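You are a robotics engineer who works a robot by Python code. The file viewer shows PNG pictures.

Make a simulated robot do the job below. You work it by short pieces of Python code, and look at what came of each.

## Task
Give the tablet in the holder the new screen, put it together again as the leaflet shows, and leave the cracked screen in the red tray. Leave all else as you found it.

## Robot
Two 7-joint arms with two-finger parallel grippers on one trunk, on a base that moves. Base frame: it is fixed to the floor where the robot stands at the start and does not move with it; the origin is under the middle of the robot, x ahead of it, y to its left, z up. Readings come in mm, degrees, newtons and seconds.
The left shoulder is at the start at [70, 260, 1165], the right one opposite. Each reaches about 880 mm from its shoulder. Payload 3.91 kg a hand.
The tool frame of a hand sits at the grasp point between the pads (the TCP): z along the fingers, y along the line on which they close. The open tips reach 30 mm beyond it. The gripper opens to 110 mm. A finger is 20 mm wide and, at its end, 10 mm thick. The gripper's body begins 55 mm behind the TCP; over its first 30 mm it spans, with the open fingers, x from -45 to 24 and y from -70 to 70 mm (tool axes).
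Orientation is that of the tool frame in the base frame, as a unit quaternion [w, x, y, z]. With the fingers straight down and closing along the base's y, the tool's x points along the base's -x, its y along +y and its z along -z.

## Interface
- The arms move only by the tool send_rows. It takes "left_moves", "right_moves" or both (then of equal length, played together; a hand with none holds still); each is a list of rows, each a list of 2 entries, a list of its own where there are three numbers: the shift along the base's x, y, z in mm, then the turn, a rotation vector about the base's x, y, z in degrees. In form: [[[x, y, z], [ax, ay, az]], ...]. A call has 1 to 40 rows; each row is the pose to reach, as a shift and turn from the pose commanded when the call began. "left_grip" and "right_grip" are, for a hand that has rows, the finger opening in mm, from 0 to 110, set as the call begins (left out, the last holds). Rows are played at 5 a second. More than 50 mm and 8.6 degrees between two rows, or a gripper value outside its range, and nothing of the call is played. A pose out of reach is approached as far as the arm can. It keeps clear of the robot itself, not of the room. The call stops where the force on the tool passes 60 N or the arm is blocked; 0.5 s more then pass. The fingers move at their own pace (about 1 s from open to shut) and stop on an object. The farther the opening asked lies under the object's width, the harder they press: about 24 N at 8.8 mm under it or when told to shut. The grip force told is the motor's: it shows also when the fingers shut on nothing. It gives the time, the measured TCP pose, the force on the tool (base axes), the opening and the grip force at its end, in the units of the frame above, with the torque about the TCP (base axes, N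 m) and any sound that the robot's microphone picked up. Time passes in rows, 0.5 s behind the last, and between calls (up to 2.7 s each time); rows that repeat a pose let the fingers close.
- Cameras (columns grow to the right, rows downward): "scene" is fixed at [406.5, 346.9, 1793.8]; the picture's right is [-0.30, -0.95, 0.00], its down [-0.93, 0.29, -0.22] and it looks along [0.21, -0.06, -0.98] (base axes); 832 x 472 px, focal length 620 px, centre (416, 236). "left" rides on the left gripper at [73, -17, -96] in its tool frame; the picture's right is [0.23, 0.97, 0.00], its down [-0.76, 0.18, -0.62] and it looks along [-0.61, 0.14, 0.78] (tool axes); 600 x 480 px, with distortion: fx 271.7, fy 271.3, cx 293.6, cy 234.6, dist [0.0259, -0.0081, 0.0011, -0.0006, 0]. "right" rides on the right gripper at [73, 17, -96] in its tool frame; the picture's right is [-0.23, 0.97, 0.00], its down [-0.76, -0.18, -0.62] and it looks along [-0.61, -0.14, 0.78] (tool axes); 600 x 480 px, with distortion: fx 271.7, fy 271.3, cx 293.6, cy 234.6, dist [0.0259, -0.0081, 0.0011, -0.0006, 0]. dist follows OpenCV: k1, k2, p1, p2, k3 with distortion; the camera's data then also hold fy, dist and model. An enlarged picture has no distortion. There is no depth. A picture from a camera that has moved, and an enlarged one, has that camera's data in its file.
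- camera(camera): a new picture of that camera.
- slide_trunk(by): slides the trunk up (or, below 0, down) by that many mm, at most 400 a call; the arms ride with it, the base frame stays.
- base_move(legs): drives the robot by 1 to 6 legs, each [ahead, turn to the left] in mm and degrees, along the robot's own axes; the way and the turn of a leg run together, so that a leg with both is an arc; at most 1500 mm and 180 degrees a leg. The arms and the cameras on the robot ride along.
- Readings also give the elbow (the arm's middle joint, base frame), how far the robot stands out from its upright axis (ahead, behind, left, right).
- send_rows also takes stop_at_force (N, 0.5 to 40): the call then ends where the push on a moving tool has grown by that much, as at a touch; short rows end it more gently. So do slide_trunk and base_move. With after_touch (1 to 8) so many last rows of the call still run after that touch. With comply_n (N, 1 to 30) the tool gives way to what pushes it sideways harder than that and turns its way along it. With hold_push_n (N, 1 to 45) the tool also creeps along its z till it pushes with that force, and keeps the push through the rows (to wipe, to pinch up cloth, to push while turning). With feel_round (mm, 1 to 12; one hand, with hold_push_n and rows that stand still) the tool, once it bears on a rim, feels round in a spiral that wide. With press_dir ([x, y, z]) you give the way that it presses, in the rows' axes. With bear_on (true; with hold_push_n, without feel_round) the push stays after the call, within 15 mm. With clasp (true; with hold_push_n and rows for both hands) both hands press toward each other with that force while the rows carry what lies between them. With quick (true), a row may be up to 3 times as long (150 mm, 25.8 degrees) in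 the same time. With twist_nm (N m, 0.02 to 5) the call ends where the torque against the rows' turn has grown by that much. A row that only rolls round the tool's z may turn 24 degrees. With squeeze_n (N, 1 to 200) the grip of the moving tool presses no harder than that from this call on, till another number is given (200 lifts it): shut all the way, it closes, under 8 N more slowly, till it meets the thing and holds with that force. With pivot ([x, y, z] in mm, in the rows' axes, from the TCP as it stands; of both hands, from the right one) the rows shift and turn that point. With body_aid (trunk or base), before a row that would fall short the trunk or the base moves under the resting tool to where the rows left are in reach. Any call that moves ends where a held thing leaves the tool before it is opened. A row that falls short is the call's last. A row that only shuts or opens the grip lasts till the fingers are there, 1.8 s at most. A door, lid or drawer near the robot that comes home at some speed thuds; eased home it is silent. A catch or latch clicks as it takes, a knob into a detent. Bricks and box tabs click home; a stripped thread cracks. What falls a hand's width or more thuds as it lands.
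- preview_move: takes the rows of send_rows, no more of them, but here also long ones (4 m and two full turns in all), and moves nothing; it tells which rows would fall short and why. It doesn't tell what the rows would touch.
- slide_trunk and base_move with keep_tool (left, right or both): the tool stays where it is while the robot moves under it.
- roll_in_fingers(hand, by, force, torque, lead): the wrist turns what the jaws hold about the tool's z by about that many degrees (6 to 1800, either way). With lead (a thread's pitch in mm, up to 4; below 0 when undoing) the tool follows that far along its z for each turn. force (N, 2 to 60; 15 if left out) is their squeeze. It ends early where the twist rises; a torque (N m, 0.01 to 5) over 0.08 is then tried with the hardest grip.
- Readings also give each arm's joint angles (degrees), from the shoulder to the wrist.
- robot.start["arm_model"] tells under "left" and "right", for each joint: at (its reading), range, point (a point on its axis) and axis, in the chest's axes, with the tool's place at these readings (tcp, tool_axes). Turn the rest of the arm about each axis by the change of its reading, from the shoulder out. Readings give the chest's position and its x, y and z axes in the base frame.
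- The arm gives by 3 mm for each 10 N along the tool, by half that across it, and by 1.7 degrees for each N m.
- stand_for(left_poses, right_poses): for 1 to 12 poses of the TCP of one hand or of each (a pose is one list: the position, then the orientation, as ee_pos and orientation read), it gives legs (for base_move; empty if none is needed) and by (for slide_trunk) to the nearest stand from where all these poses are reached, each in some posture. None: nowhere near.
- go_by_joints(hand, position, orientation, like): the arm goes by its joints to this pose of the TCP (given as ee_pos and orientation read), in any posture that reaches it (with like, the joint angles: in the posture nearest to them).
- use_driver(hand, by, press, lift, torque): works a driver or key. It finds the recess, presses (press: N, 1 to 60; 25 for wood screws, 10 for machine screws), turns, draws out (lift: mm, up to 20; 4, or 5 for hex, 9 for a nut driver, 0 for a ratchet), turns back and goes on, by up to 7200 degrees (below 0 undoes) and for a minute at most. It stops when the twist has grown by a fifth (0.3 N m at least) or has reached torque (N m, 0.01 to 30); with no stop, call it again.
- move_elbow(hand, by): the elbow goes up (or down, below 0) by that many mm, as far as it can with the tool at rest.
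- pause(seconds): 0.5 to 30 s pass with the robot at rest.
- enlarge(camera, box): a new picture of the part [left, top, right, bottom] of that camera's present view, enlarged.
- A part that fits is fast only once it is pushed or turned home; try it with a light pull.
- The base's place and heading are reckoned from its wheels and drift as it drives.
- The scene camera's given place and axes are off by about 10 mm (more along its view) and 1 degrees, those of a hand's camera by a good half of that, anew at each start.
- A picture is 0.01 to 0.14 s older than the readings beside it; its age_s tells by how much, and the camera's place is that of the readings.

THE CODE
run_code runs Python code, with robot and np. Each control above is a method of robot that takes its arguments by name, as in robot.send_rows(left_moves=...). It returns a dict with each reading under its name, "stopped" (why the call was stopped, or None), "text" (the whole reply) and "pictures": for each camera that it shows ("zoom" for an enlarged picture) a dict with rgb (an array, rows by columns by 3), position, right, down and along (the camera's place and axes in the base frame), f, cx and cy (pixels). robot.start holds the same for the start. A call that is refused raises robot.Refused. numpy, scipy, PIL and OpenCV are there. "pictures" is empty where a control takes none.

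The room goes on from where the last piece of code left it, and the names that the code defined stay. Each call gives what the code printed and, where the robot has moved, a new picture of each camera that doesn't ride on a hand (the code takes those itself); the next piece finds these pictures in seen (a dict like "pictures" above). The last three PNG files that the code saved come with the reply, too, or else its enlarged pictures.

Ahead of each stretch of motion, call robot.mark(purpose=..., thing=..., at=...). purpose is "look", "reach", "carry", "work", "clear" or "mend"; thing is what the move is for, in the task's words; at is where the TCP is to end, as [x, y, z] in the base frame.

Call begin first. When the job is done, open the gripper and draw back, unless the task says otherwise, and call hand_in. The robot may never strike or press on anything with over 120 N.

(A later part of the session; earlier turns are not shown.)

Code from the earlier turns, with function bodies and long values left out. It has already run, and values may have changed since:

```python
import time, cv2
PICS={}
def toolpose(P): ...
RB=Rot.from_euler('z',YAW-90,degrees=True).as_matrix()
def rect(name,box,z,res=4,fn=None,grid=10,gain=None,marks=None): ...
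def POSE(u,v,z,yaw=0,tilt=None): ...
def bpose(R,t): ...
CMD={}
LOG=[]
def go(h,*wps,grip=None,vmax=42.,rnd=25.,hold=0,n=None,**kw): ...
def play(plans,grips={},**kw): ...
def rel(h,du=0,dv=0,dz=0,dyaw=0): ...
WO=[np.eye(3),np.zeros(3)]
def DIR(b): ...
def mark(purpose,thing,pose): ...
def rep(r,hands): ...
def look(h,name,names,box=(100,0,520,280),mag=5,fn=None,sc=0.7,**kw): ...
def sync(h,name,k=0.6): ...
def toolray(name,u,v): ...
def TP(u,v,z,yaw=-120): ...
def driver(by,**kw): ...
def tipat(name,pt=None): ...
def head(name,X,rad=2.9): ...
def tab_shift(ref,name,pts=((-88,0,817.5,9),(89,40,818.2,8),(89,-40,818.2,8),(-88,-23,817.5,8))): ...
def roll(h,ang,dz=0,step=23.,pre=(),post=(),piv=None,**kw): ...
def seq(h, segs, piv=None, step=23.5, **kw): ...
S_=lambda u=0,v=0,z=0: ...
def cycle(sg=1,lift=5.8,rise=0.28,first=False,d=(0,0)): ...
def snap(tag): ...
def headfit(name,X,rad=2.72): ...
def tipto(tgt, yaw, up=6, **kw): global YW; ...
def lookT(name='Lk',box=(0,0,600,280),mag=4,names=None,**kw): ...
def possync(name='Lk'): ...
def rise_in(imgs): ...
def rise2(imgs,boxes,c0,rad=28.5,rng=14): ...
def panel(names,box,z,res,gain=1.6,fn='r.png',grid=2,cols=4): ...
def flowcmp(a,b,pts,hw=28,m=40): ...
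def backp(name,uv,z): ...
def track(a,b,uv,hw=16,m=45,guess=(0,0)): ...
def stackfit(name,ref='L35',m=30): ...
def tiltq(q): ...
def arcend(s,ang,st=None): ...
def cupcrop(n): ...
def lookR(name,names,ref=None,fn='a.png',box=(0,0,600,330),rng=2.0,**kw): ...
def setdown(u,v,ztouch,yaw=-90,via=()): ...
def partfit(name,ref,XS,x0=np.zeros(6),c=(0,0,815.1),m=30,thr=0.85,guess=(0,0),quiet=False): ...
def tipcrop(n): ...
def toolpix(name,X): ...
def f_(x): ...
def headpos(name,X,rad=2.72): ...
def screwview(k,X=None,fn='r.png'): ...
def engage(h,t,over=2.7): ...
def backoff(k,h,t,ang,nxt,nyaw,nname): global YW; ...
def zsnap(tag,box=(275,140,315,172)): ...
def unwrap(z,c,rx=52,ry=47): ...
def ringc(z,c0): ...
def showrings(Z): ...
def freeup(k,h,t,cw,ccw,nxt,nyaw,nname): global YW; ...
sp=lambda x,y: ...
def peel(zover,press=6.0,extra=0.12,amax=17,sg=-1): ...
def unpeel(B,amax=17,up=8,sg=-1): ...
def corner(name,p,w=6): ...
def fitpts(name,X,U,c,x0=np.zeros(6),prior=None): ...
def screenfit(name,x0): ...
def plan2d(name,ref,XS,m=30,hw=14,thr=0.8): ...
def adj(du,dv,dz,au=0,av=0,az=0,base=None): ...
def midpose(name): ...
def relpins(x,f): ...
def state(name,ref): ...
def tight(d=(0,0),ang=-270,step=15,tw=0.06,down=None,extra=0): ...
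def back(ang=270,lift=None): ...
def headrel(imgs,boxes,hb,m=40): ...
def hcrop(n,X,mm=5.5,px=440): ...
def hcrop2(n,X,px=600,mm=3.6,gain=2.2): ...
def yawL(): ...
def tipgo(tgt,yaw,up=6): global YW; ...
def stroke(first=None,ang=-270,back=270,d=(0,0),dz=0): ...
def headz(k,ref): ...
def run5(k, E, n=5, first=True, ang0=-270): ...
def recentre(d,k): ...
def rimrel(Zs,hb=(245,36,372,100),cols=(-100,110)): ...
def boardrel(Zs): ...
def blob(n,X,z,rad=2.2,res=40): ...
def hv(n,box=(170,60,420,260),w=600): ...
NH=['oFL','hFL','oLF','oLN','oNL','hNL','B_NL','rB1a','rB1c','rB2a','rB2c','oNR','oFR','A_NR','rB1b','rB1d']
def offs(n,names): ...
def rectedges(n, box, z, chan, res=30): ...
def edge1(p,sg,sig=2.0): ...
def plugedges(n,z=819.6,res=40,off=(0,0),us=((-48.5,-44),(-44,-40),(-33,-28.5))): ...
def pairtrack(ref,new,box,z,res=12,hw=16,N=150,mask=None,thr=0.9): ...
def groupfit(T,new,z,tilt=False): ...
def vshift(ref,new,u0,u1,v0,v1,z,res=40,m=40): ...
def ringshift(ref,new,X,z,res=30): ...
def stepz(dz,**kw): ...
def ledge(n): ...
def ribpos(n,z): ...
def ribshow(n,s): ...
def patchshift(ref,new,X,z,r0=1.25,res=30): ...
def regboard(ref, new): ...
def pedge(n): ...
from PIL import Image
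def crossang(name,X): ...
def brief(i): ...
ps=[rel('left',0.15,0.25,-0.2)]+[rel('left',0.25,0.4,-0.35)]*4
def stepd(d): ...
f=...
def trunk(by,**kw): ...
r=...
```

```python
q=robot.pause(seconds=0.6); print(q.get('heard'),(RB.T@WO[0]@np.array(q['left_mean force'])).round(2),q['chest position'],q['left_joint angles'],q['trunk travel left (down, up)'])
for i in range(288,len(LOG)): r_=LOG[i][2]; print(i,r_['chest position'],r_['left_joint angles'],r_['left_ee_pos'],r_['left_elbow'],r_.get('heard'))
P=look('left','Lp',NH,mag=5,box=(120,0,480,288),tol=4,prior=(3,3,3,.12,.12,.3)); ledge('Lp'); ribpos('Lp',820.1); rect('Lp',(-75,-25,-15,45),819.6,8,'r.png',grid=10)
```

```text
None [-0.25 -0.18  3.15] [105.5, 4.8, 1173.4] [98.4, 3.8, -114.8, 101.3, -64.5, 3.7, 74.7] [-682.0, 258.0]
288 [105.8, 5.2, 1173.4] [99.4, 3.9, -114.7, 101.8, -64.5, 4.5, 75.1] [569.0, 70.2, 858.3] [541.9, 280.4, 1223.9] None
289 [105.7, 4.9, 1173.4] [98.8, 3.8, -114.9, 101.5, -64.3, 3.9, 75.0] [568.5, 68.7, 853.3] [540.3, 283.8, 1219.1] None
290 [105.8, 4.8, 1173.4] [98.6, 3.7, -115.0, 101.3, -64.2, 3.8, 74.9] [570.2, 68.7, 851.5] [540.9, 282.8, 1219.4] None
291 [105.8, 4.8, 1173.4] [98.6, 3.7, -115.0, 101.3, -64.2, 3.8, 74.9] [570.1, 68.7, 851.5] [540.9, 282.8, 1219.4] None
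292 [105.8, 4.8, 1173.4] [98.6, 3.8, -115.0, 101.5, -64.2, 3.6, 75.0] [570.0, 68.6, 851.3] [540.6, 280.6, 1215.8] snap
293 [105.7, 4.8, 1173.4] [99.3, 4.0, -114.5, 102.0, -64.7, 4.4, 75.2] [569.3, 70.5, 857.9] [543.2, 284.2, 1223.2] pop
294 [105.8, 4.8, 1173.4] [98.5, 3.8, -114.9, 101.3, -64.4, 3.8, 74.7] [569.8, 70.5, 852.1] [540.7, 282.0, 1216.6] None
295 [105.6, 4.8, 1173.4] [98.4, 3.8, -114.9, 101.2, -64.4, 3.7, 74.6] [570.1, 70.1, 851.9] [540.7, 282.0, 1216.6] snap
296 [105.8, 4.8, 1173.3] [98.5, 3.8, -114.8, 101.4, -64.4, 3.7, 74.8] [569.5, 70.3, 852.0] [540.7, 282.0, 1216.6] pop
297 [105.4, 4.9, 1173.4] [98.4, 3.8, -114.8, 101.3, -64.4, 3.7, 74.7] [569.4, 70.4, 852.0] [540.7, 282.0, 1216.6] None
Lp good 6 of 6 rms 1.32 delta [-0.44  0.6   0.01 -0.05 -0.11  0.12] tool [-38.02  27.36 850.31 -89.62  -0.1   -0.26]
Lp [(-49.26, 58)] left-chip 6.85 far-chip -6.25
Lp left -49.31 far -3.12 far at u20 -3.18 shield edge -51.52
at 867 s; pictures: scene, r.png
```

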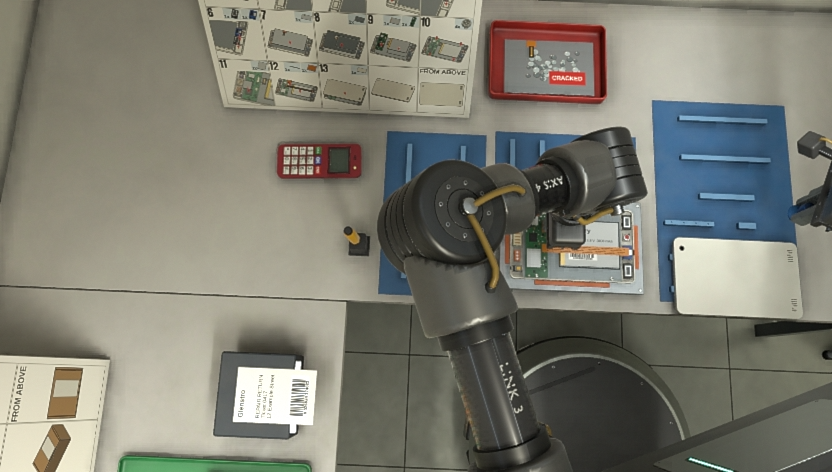

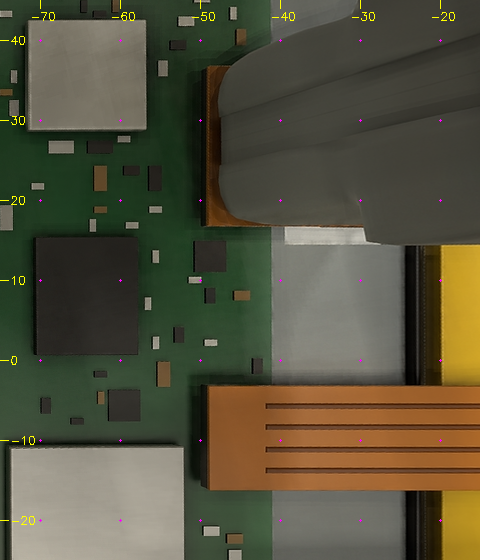

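```python
r=trunk(2.5)
q=robot.pause(seconds=0.5); print(q.get('heard'),(RB.T@WO[0]@np.array(q['left_mean force'])).round(2),q['chest position'],q['left_joint angles'])
P=look('left','Lp',NH,mag=5,box=(120,0,480,288),tol=4,prior=(3,3,3,.12,.12,.3)); ledge('Lp'); ribpos('Lp',820.1); rect('Lp',(-75,-25,-15,45),819.6,8,'r.png',grid=10)
```

```text
left at [-38.3   27.32 852.73 -89.75  -0.01  -0.11] cmd [-37.55  27.6  851.85 -90.     0.     0.  ] F [-0.  -1.1 -0.9] T [-0.02 -0.01 -0.02] w 0.1 gf 17.1
  t 867.3 stopped:  []
   chest [105.7, 4.8, 1173.3] [98.6, 3.9, -114.7, 101.4, -64.6, 3.9, 74.8] None
None [ 0.02 -0.   -0.25] [105.7, 4.8, 1173.4] [98.6, 3.9, -114.7, 101.4, -64.6, 3.9, 74.8]
Lp good 6 of 6 rms 0.79 delta [ 0.51 -0.1  -1.13  0.07 -0.02  0.08] tool [-37.9   27.53 851.76 -89.66   0.07  -0.13]
Lp [(-49.51, 52), (-49.24, 54)] left-chip 6.74 far-chip -6.2
Lp left -49.57 far -2.96 far at u20 -3.06 shield edge -51.8
at 868 s; pictures: scene, r.png
```

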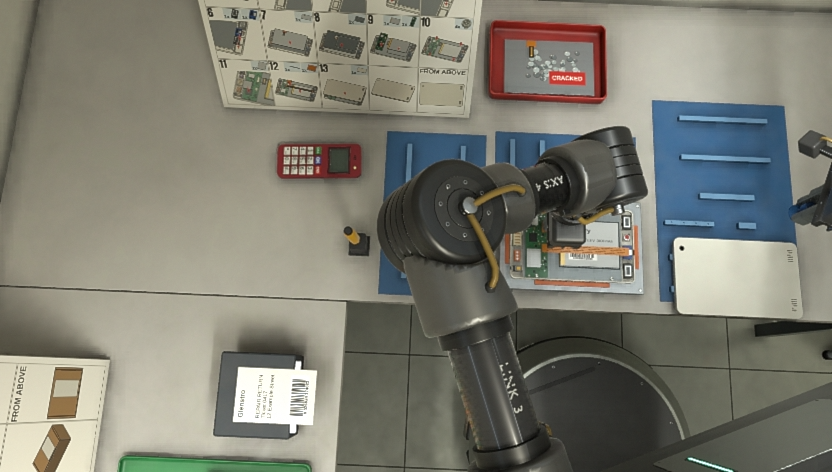

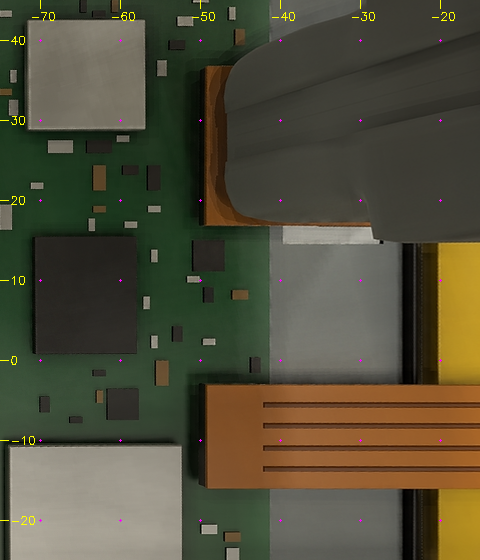

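```python
for n in ['L0','L1','L2','L3','L4','L5','L6','L7','L8','L9','L10','L11','L12','L13','L14','L15','L66','L67','L68','L69','L70','L71','L72','L73','L74','L75','L76','L77','L78','L79','L80','L81','L82','L83','L84','L85']:
    P=PICS[n]
    try: print(n,bpose(*toolpose(P)),P['rgb'].shape,round(P['f']),P.get('w'),P.get('clock'))
    except Exception as e: print(n,'err',e)
```

```text
L0 [-358.24 -191.19 1041.47   19.24   -0.08   -0.08] (1430, 2370, 3) 1087 109.9 None
L1 [-358.58 -189.93 1041.12   19.26   -0.1    -0.1 ] (1004, 597, 3) 1630 None None
L2 [-215.04  -45.23 1019.26  -90.03    0.09  -15.02] (1311, 2368, 3) 1087 109.9 None
L3 [-129.08   -0.2   849.43  -90.     -0.32  -19.73] (1311, 2368, 3) 1087 77.7 None
L4 [-125.34    0.69  845.03  -90.01    0.21  -20.11] (1192, 1981, 3) 1087 77.7 None
L5 [-173.86   -0.15  925.3   -89.88    0.04  -11.66] (1489, 2473, 3) 1358 77.7 None
L6 [   9.83  102.47  925.97 -109.21   -3.83  -11.01] (1192, 2369, 3) 1087 77.7 None
L7 [-35.57 -10.33 861.41 -90.1   -0.2   -0.27] (1389, 2085, 3) 1358 23.7 None
L8 [-34.53  -8.9  847.9  -90.15  -0.29   0.23] (1389, 2085, 3) 1358 19.7 None
L9 [-34.27 -10.   847.57 -89.7    0.25   0.48] (1112, 1670, 3) 1087 12.5 None
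L10 [-34.94  -9.63 849.8  -89.77   0.02  -0.04] (1112, 1670, 3) 1087 12.6 None
L11 [-34.03 -10.28 858.41 -89.65   0.29   0.26] (1389, 2085, 3) 1358 12.5 None
L12 [-291.31  110.34  845.76  -90.06    0.36    0.06] (1192, 2369, 3) 1087 12.5 None
L13 [-289.13  110.8   838.85  -90.04   -0.03   -0.21] (798, 1901, 3) 1087 22.2 None
L14 [-37.04  28.64 851.77 -90.15  -0.2   -0.11] (1390, 2376, 3) 1358 27.4 None
L15 [-38.8   26.5  848.54 -90.13   0.06  -0.08] (1189, 2084, 3) 1358 19.7 None
L66 [-290.44  110.07  846.07  -90.02   -0.1    -0.17] (1588, 2369, 3) 1087 22.3 None
L67 [-289.07  110.4   838.42  -90.32   -0.18   -0.19] (1311, 2368, 3) 1087 22.3 None
L68 [-288.65  110.69  839.11  -90.03   -0.16   -0.17] (1311, 2368, 3) 1087 12.3 None
L69 [-33.89  -9.76 849.79 -90.     0.01  -0.05] (1638, 2958, 3) 1358 12.3 None
L70 [-34.01  -9.43 847.69 -90.     0.01  -0.07] (1638, 2958, 3) 1358 12.3 None
L71 [-33.64  -9.6  854.29 -89.99   0.09  -0.01] (1638, 2958, 3) 1358 18.4 None
L72 [-35.3  -10.08 851.08 -89.98   0.2    0.17] (1638, 2958, 3) 1358 8.0 None
L73 [-35.52  -9.17 850.47 -90.    -0.04  -0.11] (1638, 2958, 3) 1358 2.1 None
L74 [-35.37  -9.55 857.98 -89.98   0.01  -0.03] (1638, 2958, 3) 1358 2.1 None
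L75 [-38.48  27.15 850.88 -90.05  -0.16   0.01] (1311, 2368, 3) 1087 2.1 None
L76 [-38.07  27.17 857.79 -90.02  -0.01   0.01] (1638, 2958, 3) 1358 2.1 None
L77 [-38.68  26.49 851.23 -90.02  -0.06   0.05] (1638, 2958, 3) 1358 2.1 None
L78 [-38.52  26.85 852.98 -90.03  -0.1   -0.04] (1638, 2958, 3) 1358 2.1 None
L79 [-38.31  26.41 850.23 -90.02  -0.05  -0.03] (1638, 2958, 3) 1358 2.1 None
L80 [-38.07  27.02 858.48 -90.     0.01   0.14] (1638, 2958, 3) 1358 2.1 None
L81 [-38.97 -33.84 848.93 -89.96  -0.03   0.03] (1311, 2368, 3) 1087 2.1 None
L82 [-39.45 -33.9  846.57 -90.15   0.12  -0.02] (1311, 2368, 3) 1087 2.1 None
L83 [-314.76    2.46  896.33  -60.14   -0.05    0.08] (1311, 2368, 3) 1087 32.1 None
L84 [-345.66  -15.3   894.94  -60.14   -0.03    0.07] (1311, 2368, 3) 1087 32.1 None
L85 [-345.99  -15.36  895.26  -60.14   -0.05    0.03] (1311, 2368, 3) 1087 13.3 None
at 868 s; pictures: none, as the robot has not moved
```

```python
names=['L5','L6','L7','L11','L14','L16','L17','L18','L61','L62','L63','L64','L65','L69','L71','L74','L81','L82']
ims=[]
for n in names:
    try:
        im=rect(n,(-62,8,-20,45),818.5,7).copy(); cv2.putText(im,n,(5,15),0,0.5,(255,255,0),1); ims.append(im); print(n,bpose(*toolpose(PICS[n])))
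    except Exception as e: print(n,e)
while len(ims)%6: ims.append(np.zeros_like(ims[0]))
Image.fromarray(np.vstack([np.hstack(ims[i:i+6]) for i in range(0,len(ims),6)])).save('a.png')
```

```text
L5 [-173.86   -0.15  925.3   -89.88    0.04  -11.66]
L6 [   9.83  102.47  925.97 -109.21   -3.83  -11.01]
L7 [-35.57 -10.33 861.41 -90.1   -0.2   -0.27]
L11 [-34.03 -10.28 858.41 -89.65   0.29   0.26]
L14 [-37.04  28.64 851.77 -90.15  -0.2   -0.11]
L16 [-38.79  26.1  857.07 -90.11   0.08  -0.1 ]
L17 [-225.23   60.83  838.68  -89.73    0.01    0.29]
L18 [-224.1    60.34  831.07  -89.72    0.      0.24]
L61 [-38.85  26.16 859.19 -90.15   0.03   0.19]
L62 [-38.19  27.52 850.63 -90.09   0.02   0.16]
L63 [-38.11  27.83 850.11 -90.1   -0.01   0.06]
L64 [-38.04  27.87 850.24 -90.08   0.04   0.17]
L65 [-37.97  27.57 857.77 -90.11   0.04   0.14]
L69 [-33.89  -9.76 849.79 -90.     0.01  -0.05]
L71 [-33.64  -9.6  854.29 -89.99   0.09  -0.01]
L74 [-35.37  -9.55 857.98 -89.98   0.01  -0.03]
L81 [-38.97 -33.84 848.93 -89.96  -0.03   0.03]
L82 [-39.45 -33.9  846.57 -90.15   0.12  -0.02]
at 868 s; pictures: a.png
```

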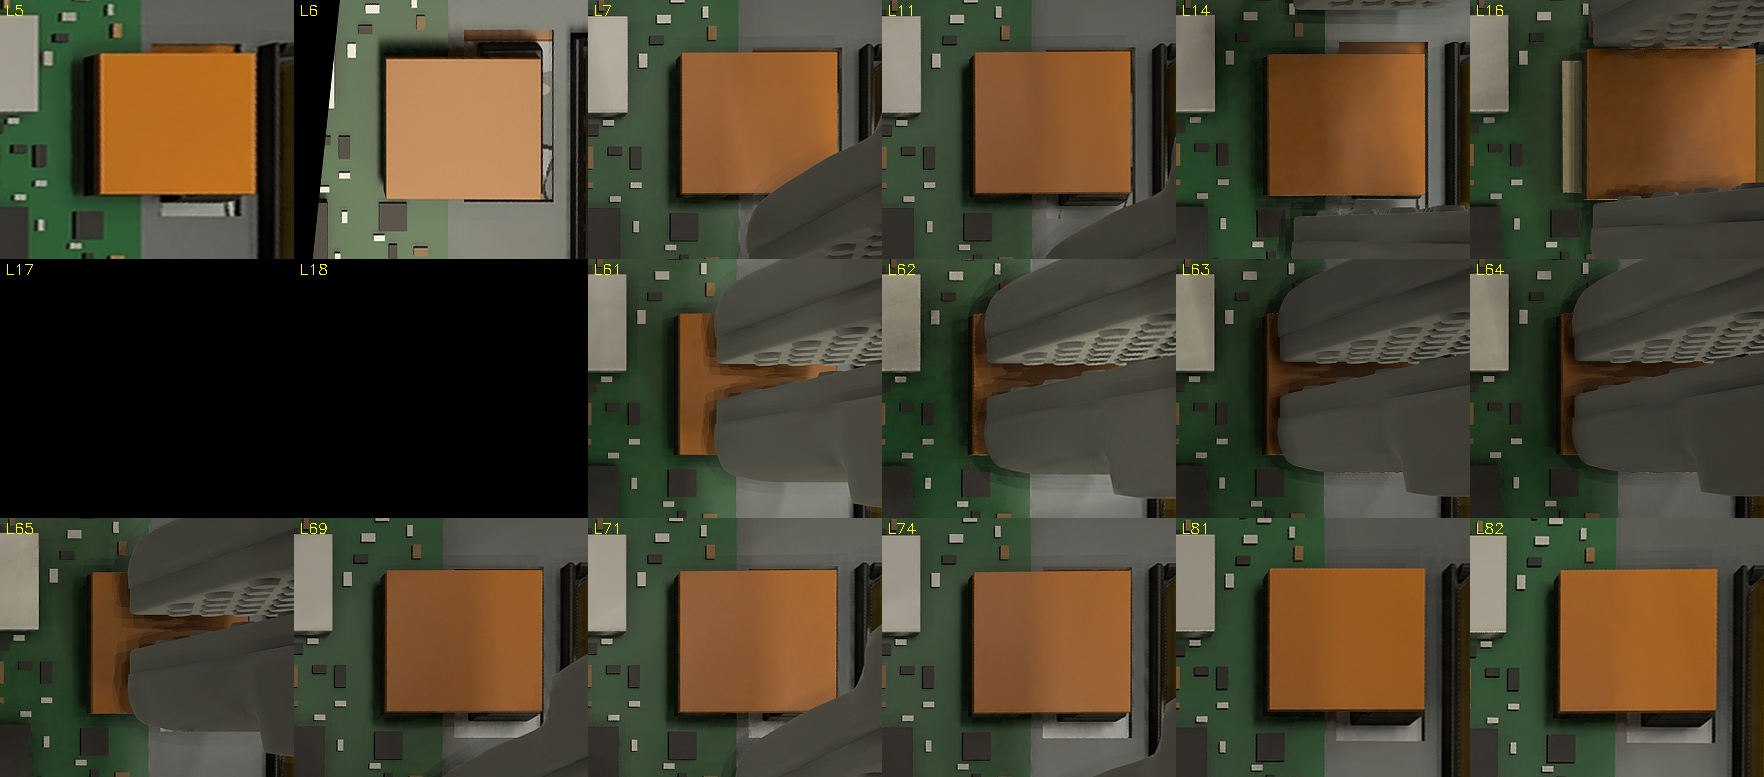

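```python
ims=[]
for n in ['L%d'%i for i in list(range(19,60))]+['R%d'%i for i in range(8,55)]:
    if n not in PICS: continue
    try:
        im=rect(n,(-56,10,-22,44),817,5).copy()
        if im.mean()<15 or (im.sum(2)==0).mean()>0.3: continue
        cv2.putText(im,n,(5,15),0,0.5,(255,255,0),1); ims.append(im)
    except Exception as e: print(n,e)
while len(ims)%10: ims.append(np.zeros_like(ims[0]))
Image.fromarray(np.vstack([np.hstack(ims[i:i+10]) for i in range(0,len(ims),10)])).save('a.png')
```

```text
at 868 s; pictures: a.png
```

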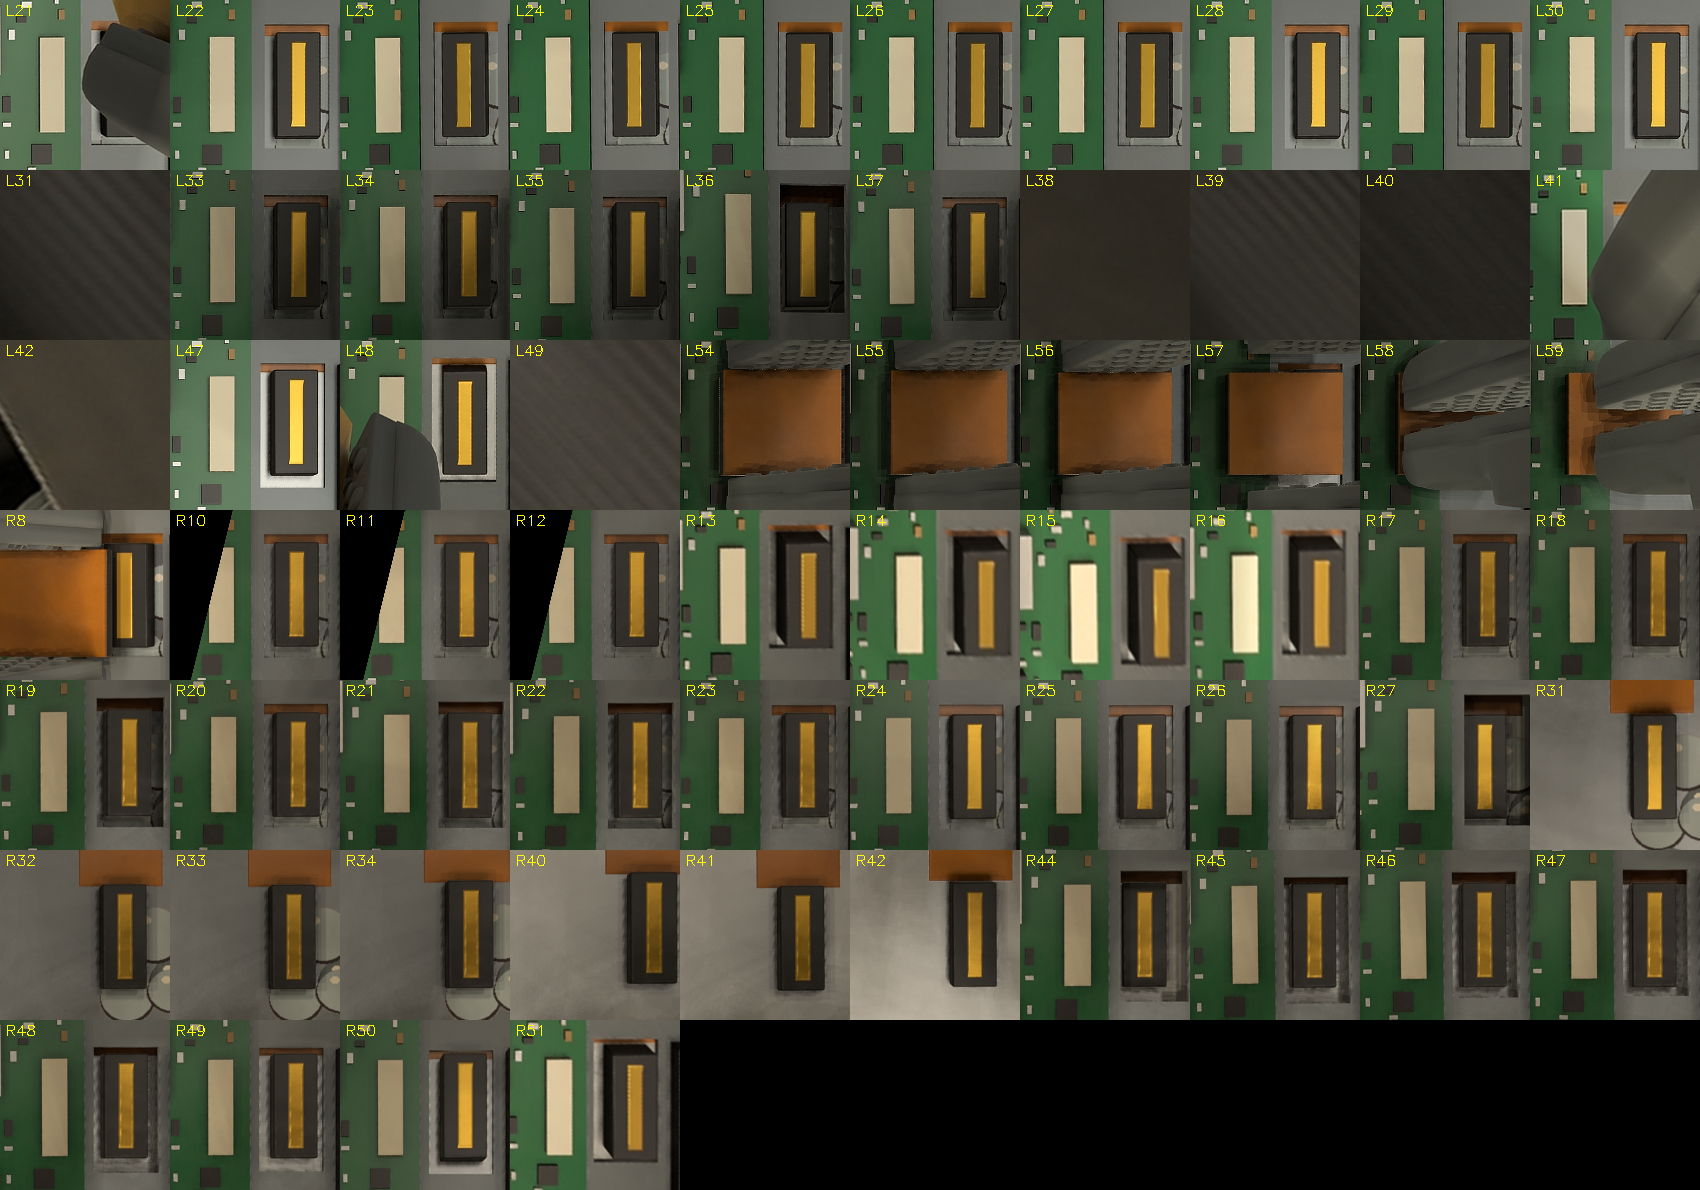

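```python
for i in (244,258,259,261,262,264,265,266):
    a=LOG[i][0]; print(i,[(RB.T@WO[0]@np.array(m[0])).round(2).tolist() for m in a['left_moves']], LOG[i][2]['left_joint angles'],LOG[i][2].get('left_mean force'))
for n in ['L63','L64','L65','L75','L76','L77','L78','L79','L80']: ledge(n)
```

```text
244 [[0.0, 0.0, -1.42], [0.0, 0.0, -1.42], [0.0, 0.0, -1.42]] [98.5, 3.6, -115.1, 101.1, -64.3, 3.8, 74.4] [-0.21, 0.5, 2.93]
258 [[0.0, 0.0, -0.6], [0.0, 0.0, -0.6], [0.0, 0.0, -0.6]] [96.9, 6.0, -111.8, 109.8, -67.8, -0.4, 80.4] [0.57, 0.2, 1.17]
259 [[0.0, 0.0, 0.4], [0.0, 0.0, 0.8], [0.0, 0.0, 1.2], [0.0, 0.0, 1.7], [0.0, 0.0, 2.4], [0.0, 0.0, 4.0], [0.0, 0.0, 8.0]] [97.7, 6.2, -111.2, 110.3, -68.3, 0.3, 80.8] None
261 [[0.0, 0.0, -1.38], [0.0, 0.0, -1.38], [0.0, 0.0, -1.38]] [96.7, 4.5, -112.0, 100.8, -67.7, 2.7, 73.5] [0.37, 0.33, 1.78]
262 [[0.0, 0.0, 0.4], [0.0, 0.0, 0.8], [0.0, 0.0, 1.2], [0.0, 0.0, 1.7], [0.0, 0.0, 2.4], [0.0, 0.0, 4.0], [0.0, 0.0, 8.0]] [97.4, 4.6, -111.4, 101.4, -68.2, 3.3, 74.0] None
264 [[0.0, 0.0, -0.93], [0.0, 0.1, -1.33], [-0.0, 0.2, -1.73], [-0.0, 0.3, -1.73], [-0.0, 0.3, -1.73], [-0.0, 0.3, -1.33], [-0.0, 0.3, -0.93], [-0.0, 0.3, -0.53], [-0.0, 0.3, -0.03], [-0.0, 0.3, 0.77], [-0.0, 0.3, 2.27]] [96.8, 4.6, -111.6, 101.1, -68.1, 2.8, 73.7] None
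265 [[0.0, 0.0, -1.38], [0.0, 0.0, -2.38], [0.0, 0.0, -2.98], [0.0, 0.0, -3.38], [0.0, 0.0, -3.38], [0.0, 0.0, -3.38]] [96.5, 4.6, -111.7, 101.0, -68.0, 2.5, 73.7] [0.55, -0.28, 0.34]
266 [[0.0, 0.0, 0.5], [0.0, 0.0, 1.0], [0.0, 0.0, 1.6], [0.0, 0.0, 2.6], [0.0, 0.0, 4.5], [0.0, 0.0, 8.0]] [97.4, 4.7, -111.1, 101.4, -68.5, 3.2, 74.0] None
L63 [(-49.61, 58)] left-chip 6.76 far-chip -6.01
L64 [(-49.59, 58)] left-chip 6.75 far-chip -6.01
L65 [(-49.56, 61), (-49.29, 51)] left-chip 6.77 far-chip -5.98
L75 [(-49.66, 48)] left-chip 6.7 far-chip -5.98
L76 [(-49.59, 57), (-49.31, 55)] left-chip 6.73 far-chip -6.46
L77 [(-49.61, 54)] left-chip 6.73 far-chip -6.48
L78 [(-49.64, 52), (-49.34, 51)] left-chip 6.68 far-chip -6.0
L79 [(-49.59, 56)] left-chip 6.74 far-chip -5.99
L80 [(-49.51, 61), (-49.24, 52)] left-chip 6.77 far-chip -5.99
at 868 s; pictures: none, as the robot has not moved
```

```python
mark('mend','orange plug',POSE(-37.55,27.6,849.7,-90))
ps=[rel('left',0,0,z) for z in(-1.1,-1.75,-2.15,-2.15,-2.15)]
r=play({'left':ps},{}); f=RB.T@WO[0]@np.array(r['left_mean force']); print(f.round(2),r.get('heard'))
P=look('left','Lp',NH,mag=5,box=(120,0,480,288),tol=4,prior=(3,3,3,.12,.12,.3)); ledge('Lp'); rect('Lp',(-75,-25,-15,45),819.6,6,'r.png',grid=10)
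```

```text
left at [-38.13  27.44 849.7  -89.67   0.04  -0.15] cmd [-37.55  27.6  849.7  -90.     0.     0.  ] F [-0.4  0.4  0.2] T [-0.    0.01  0.03] w 0.1 gf 17.7
  t 868.9 stopped:  ['heard: snap']
[-0.56  0.59  1.38] snap
Lp good 6 of 6 rms 0.89 delta [ 0.53 -0.77 -0.79  0.62  0.2  -0.13] tool [-37.9   27.53 848.84 -89.8    0.66   0.06]
Lp [(-49.99, 48)] left-chip 6.68 far-chip -6.0
at 869 s; pictures: scene, r.png
```

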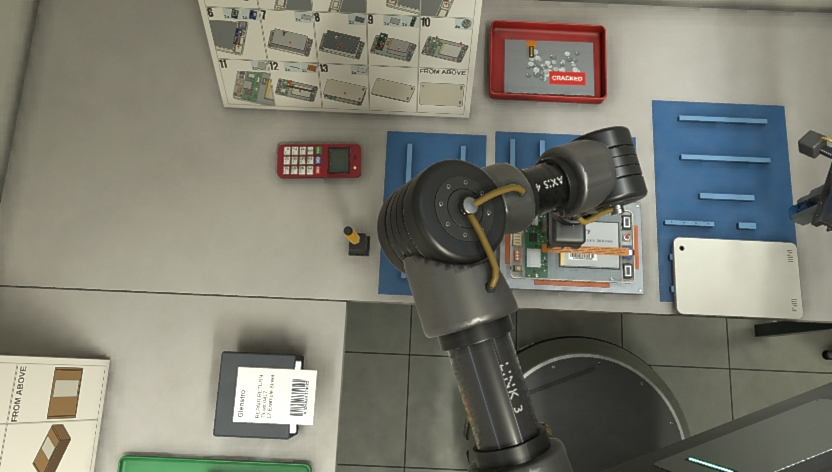

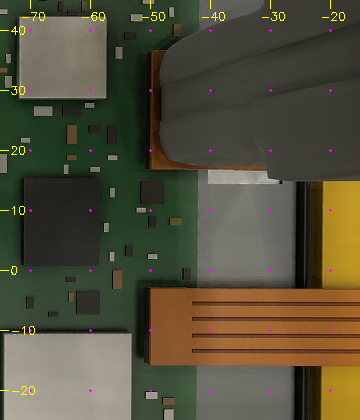

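```python
mark('clear','orange plug',POSE(-37.6,29,858,-90))
r=play({'left':[rel('left',-0.1,0.6,1.4),rel('left',-0.1,1.2,4),rel('left',-0.1,1.4,8)]},{}); print(r.get('heard'))
P=look('left','Lp',NH,mag=5,box=(120,0,480,288),tol=4,prior=(3,3,3,.12,.12,.3)); ledge('Lp'); ribpos('Lp',820.1); rect('Lp',(-75,-25,-15,45),819.6,8,'r.png',grid=10)
```

```text
left at [-39.33  30.   858.39 -89.62   0.03  -0.22] cmd [-37.65  29.   857.7  -90.     0.     0.  ] F [0.1 0.3 0.4] T [ 0.02  0.02 -0.02] w 0.1 gf 17.0
  t 869.9 stopped:  []
None
Lp good 5 of 5 rms 0.51 delta [ 1.25 -0.71 -0.87  0.01 -0.02 -0.13] tool [-38.    29.15 857.55 -89.74   0.03  -0.25]
Lp [(-49.46, 53), (-49.16, 75)] left-chip 6.78 far-chip -6.01
Lp left -49.58 far -3.04 far at u20 -3.24 shield edge -51.83
at 870 s; pictures: scene, r.png
```

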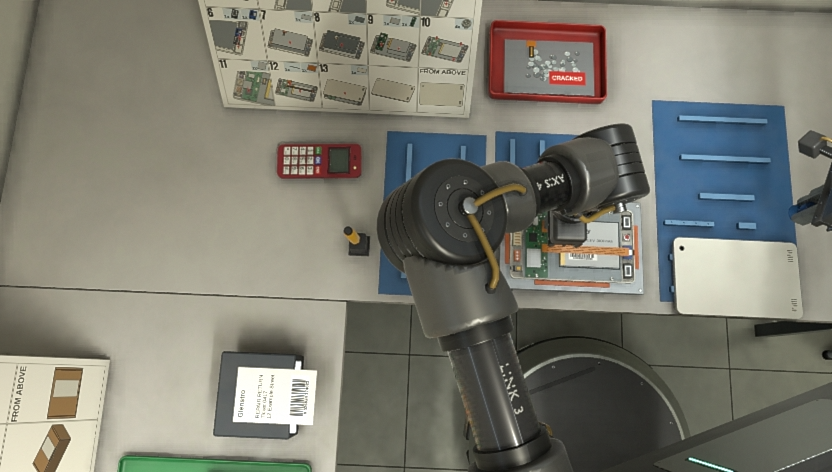

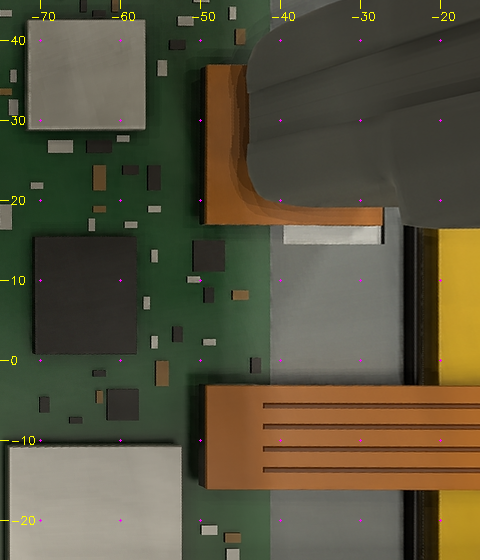

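```python
mark('reach','ribbon cable',POSE(-35.3,-9.6,852.3,-90))
r=go('left',POSE(-35.3,-9.6,859,-90),POSE(-35.3,-9.6,852.3,-90),rnd=5,vmax=20)
P=look('left','Lr',NH,mag=5,box=(120,0,480,288),tol=4,prior=(3,3,3,.05,.05,.3)); ribpos('Lr',820.1); ribpos('L74',820.1); ribpos('L73',820.1); rect('Lr',(-75,-35,-15,45),819.6,8,'r.png',grid=10)
```

```text
left at [-36.92  -8.58 852.25 -89.72   0.01  -0.11] cmd [-35.3  -9.6 852.3 -90.    0.    0. ] F [-0.9 -0.3  0.7] T [-0.02 -0.01  0.01] w 0.1 gf 17.0
  t 871.2 stopped:  []
Lr good 4 of 5 rms 0.99 delta [ 0.98 -0.81  0.14 -0.01 -0.02  0.02] tool [-35.91  -9.38 852.41 -89.7    0.    -0.13]
Lr left -49.55 far -3.23 far at u20 -2.42 shield edge -51.67
L74 left -49.77 far -3.22 far at u20 -3.7 shield edge -51.93
L73 left -49.87 far -3.39 far at u20 -2.62 shield edge -51.97
at 871 s; pictures: scene, r.png
```

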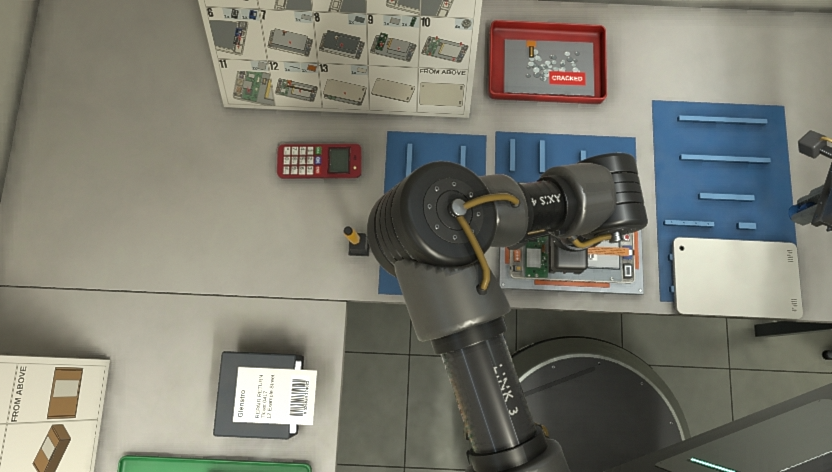

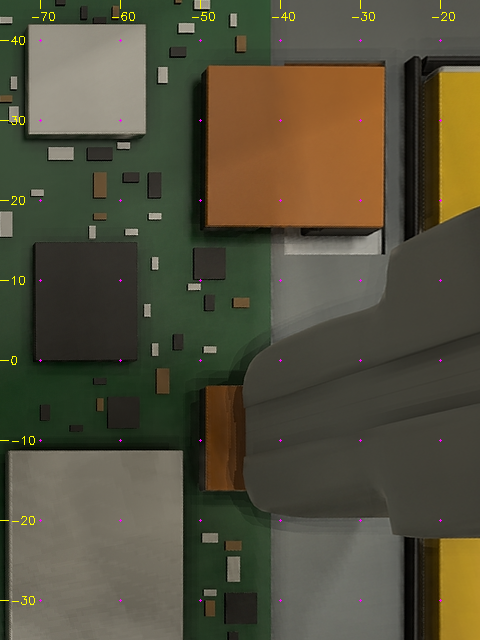

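```python
mark('work','ribbon cable',POSE(-35.3,-9.6,850.1,-90))
ps=[rel('left',0,0,z) for z in(-1.1,-1.8,-2.25,-2.25,-2.25)]
r=play({'left':ps},{}); f=RB.T@WO[0]@np.array(r['left_mean force']); print(f.round(2),r.get('heard'))
P=look('left','Lr',NH,mag=5,box=(120,0,480,288),tol=4,prior=(3,3,3,.05,.05,.3)); ribpos('Lr',820.1); rect('Lr',(-75,-35,-15,45),819.6,6,'r.png',grid=10)
```

```text
left at [-35.8   -7.95 849.19 -89.68   0.07  -0.13] cmd [-35.3   -9.6  850.05 -90.     0.     0.  ] F [ 0.6 -0.3  0.2] T [ 0.03  0.03 -0.02] w 0.1 gf 17.6
  t 872.3 stopped:  []
[-0.42  0.38  0.56] None
Lr good 3 of 4 rms 0.19 delta [ 0.09 -1.31  1.35 -0.    0.   -0.05] tool [-35.69  -9.32 850.54 -89.73   0.06  -0.13]
Lr left -49.66 far -3.3 far at u20 -4.15 shield edge -51.72
at 872 s; pictures: scene, r.png
```

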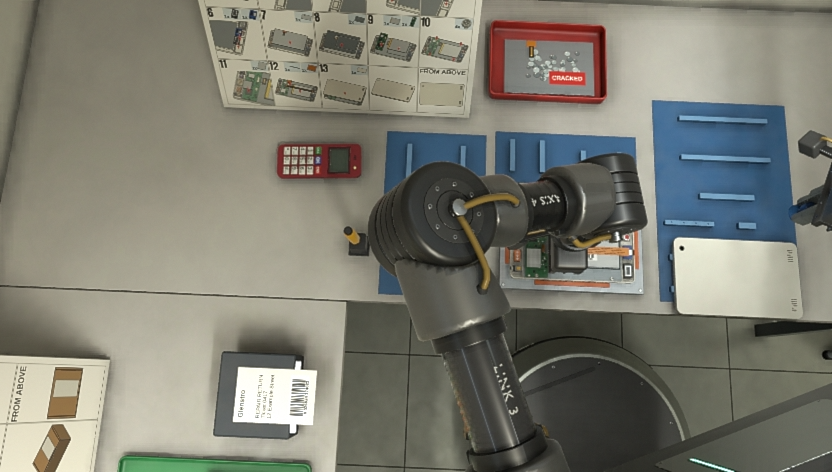

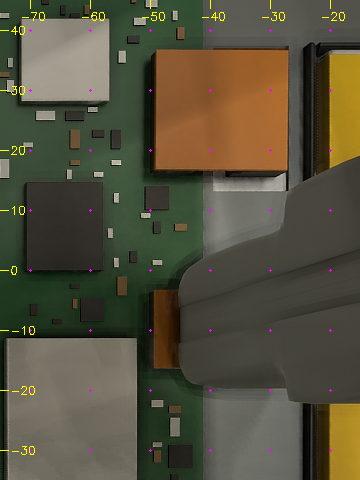

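```python
r,f=stepz(-0.4)
```

```text
left at [-35.81  -7.86 849.1  -89.7    0.08  -0.14] cmd [-35.3   -9.6  849.65 -90.     0.     0.  ] F [ 0.1 -0.4  2.6] T [ 0.03  0.01 -0.02] w 0.1 gf 17.0
  t 873.0 stopped:  []
    mean [-0.61 -0.18  3.05] None
at 873 s; pictures: scene
```

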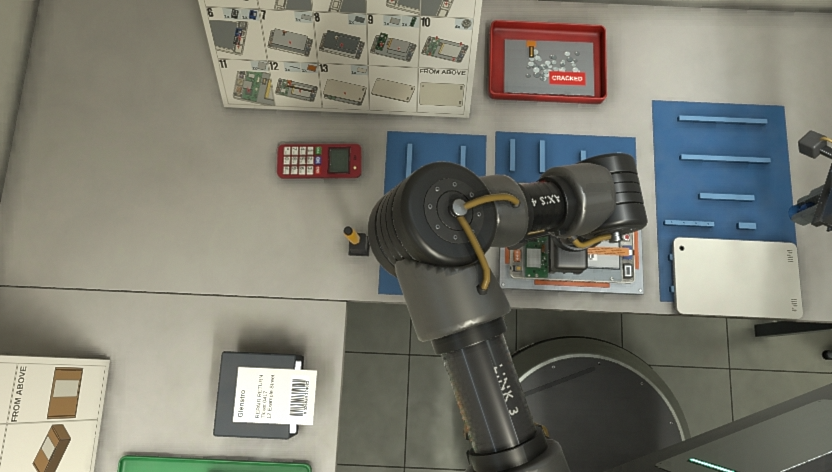

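```python
mark('clear','ribbon cable',POSE(-200,0,950,-90))
r=play({'left':[rel('left',-0.1,0.5,1.5),rel('left',-0.1,1.1,4.2),rel('left',-0.1,1.4,9)]},{}); print(r.get('heard'))
P=look('left','Lr',NH,mag=5,box=(120,0,480,288),tol=4,prior=(3,3,3,.05,.05,.3)); ribpos('Lr',820.1); ledge('Lr'); ledge('L74')
if not r.get('heard'):
    r=go('left',POSE(-50,-8,890,-90),POSE(-200,0,950,-90),grip=40); print(r.get('heard'))
    P=look('left','L86',NH,mag=4,box=(100,0,520,280),tol=4); rect('L86',(-125,-80,125,80),818,4.5,'r.png',grid=20)
```

```text
left at [-35.22  -7.98 859.12 -89.66   0.04  -0.16] cmd [-35.4   -8.2  858.65 -90.     0.     0.  ] F [ 0.3 -0.8  0.5] T [-0.    0.01  0.01] w 0.1 gf 17.3
  t 874.0 stopped:  []
None
Lr good 3 of 4 rms 0.16 delta [-0.34  0.05 -0.2  -0.    0.   -0.05] tool [-35.54  -7.99 858.92 -89.71   0.04  -0.16]
Lr left -49.51 far -3.24 far at u20 -1.82 shield edge -51.69
Lr [(-49.36, 49), (-49.06, 96)] left-chip 6.86 far-chip -6.1
L74 [(-49.64, 54), (-49.36, 99)] left-chip 6.77 far-chip -6.02
left at [-200.61   -0.39  948.91  -89.78    0.03   -0.4 ] cmd [-200.    0.  950.  -90.    0.    0.] F [ 0.3 -0.4 -0.6] T [ 0.03 -0.03  0.03] w 39.9 gf 0.1
  t 875.7 stopped:  []
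None
L86 good 8 of 12 rms 1.07 delta [-0.31 -0.46  1.18 -0.04 -0.14  0.03] tool [-200.69   -0.89  950.26  -89.75   -0.02   -0.54]
at 876 s; pictures: scene, r.png
```

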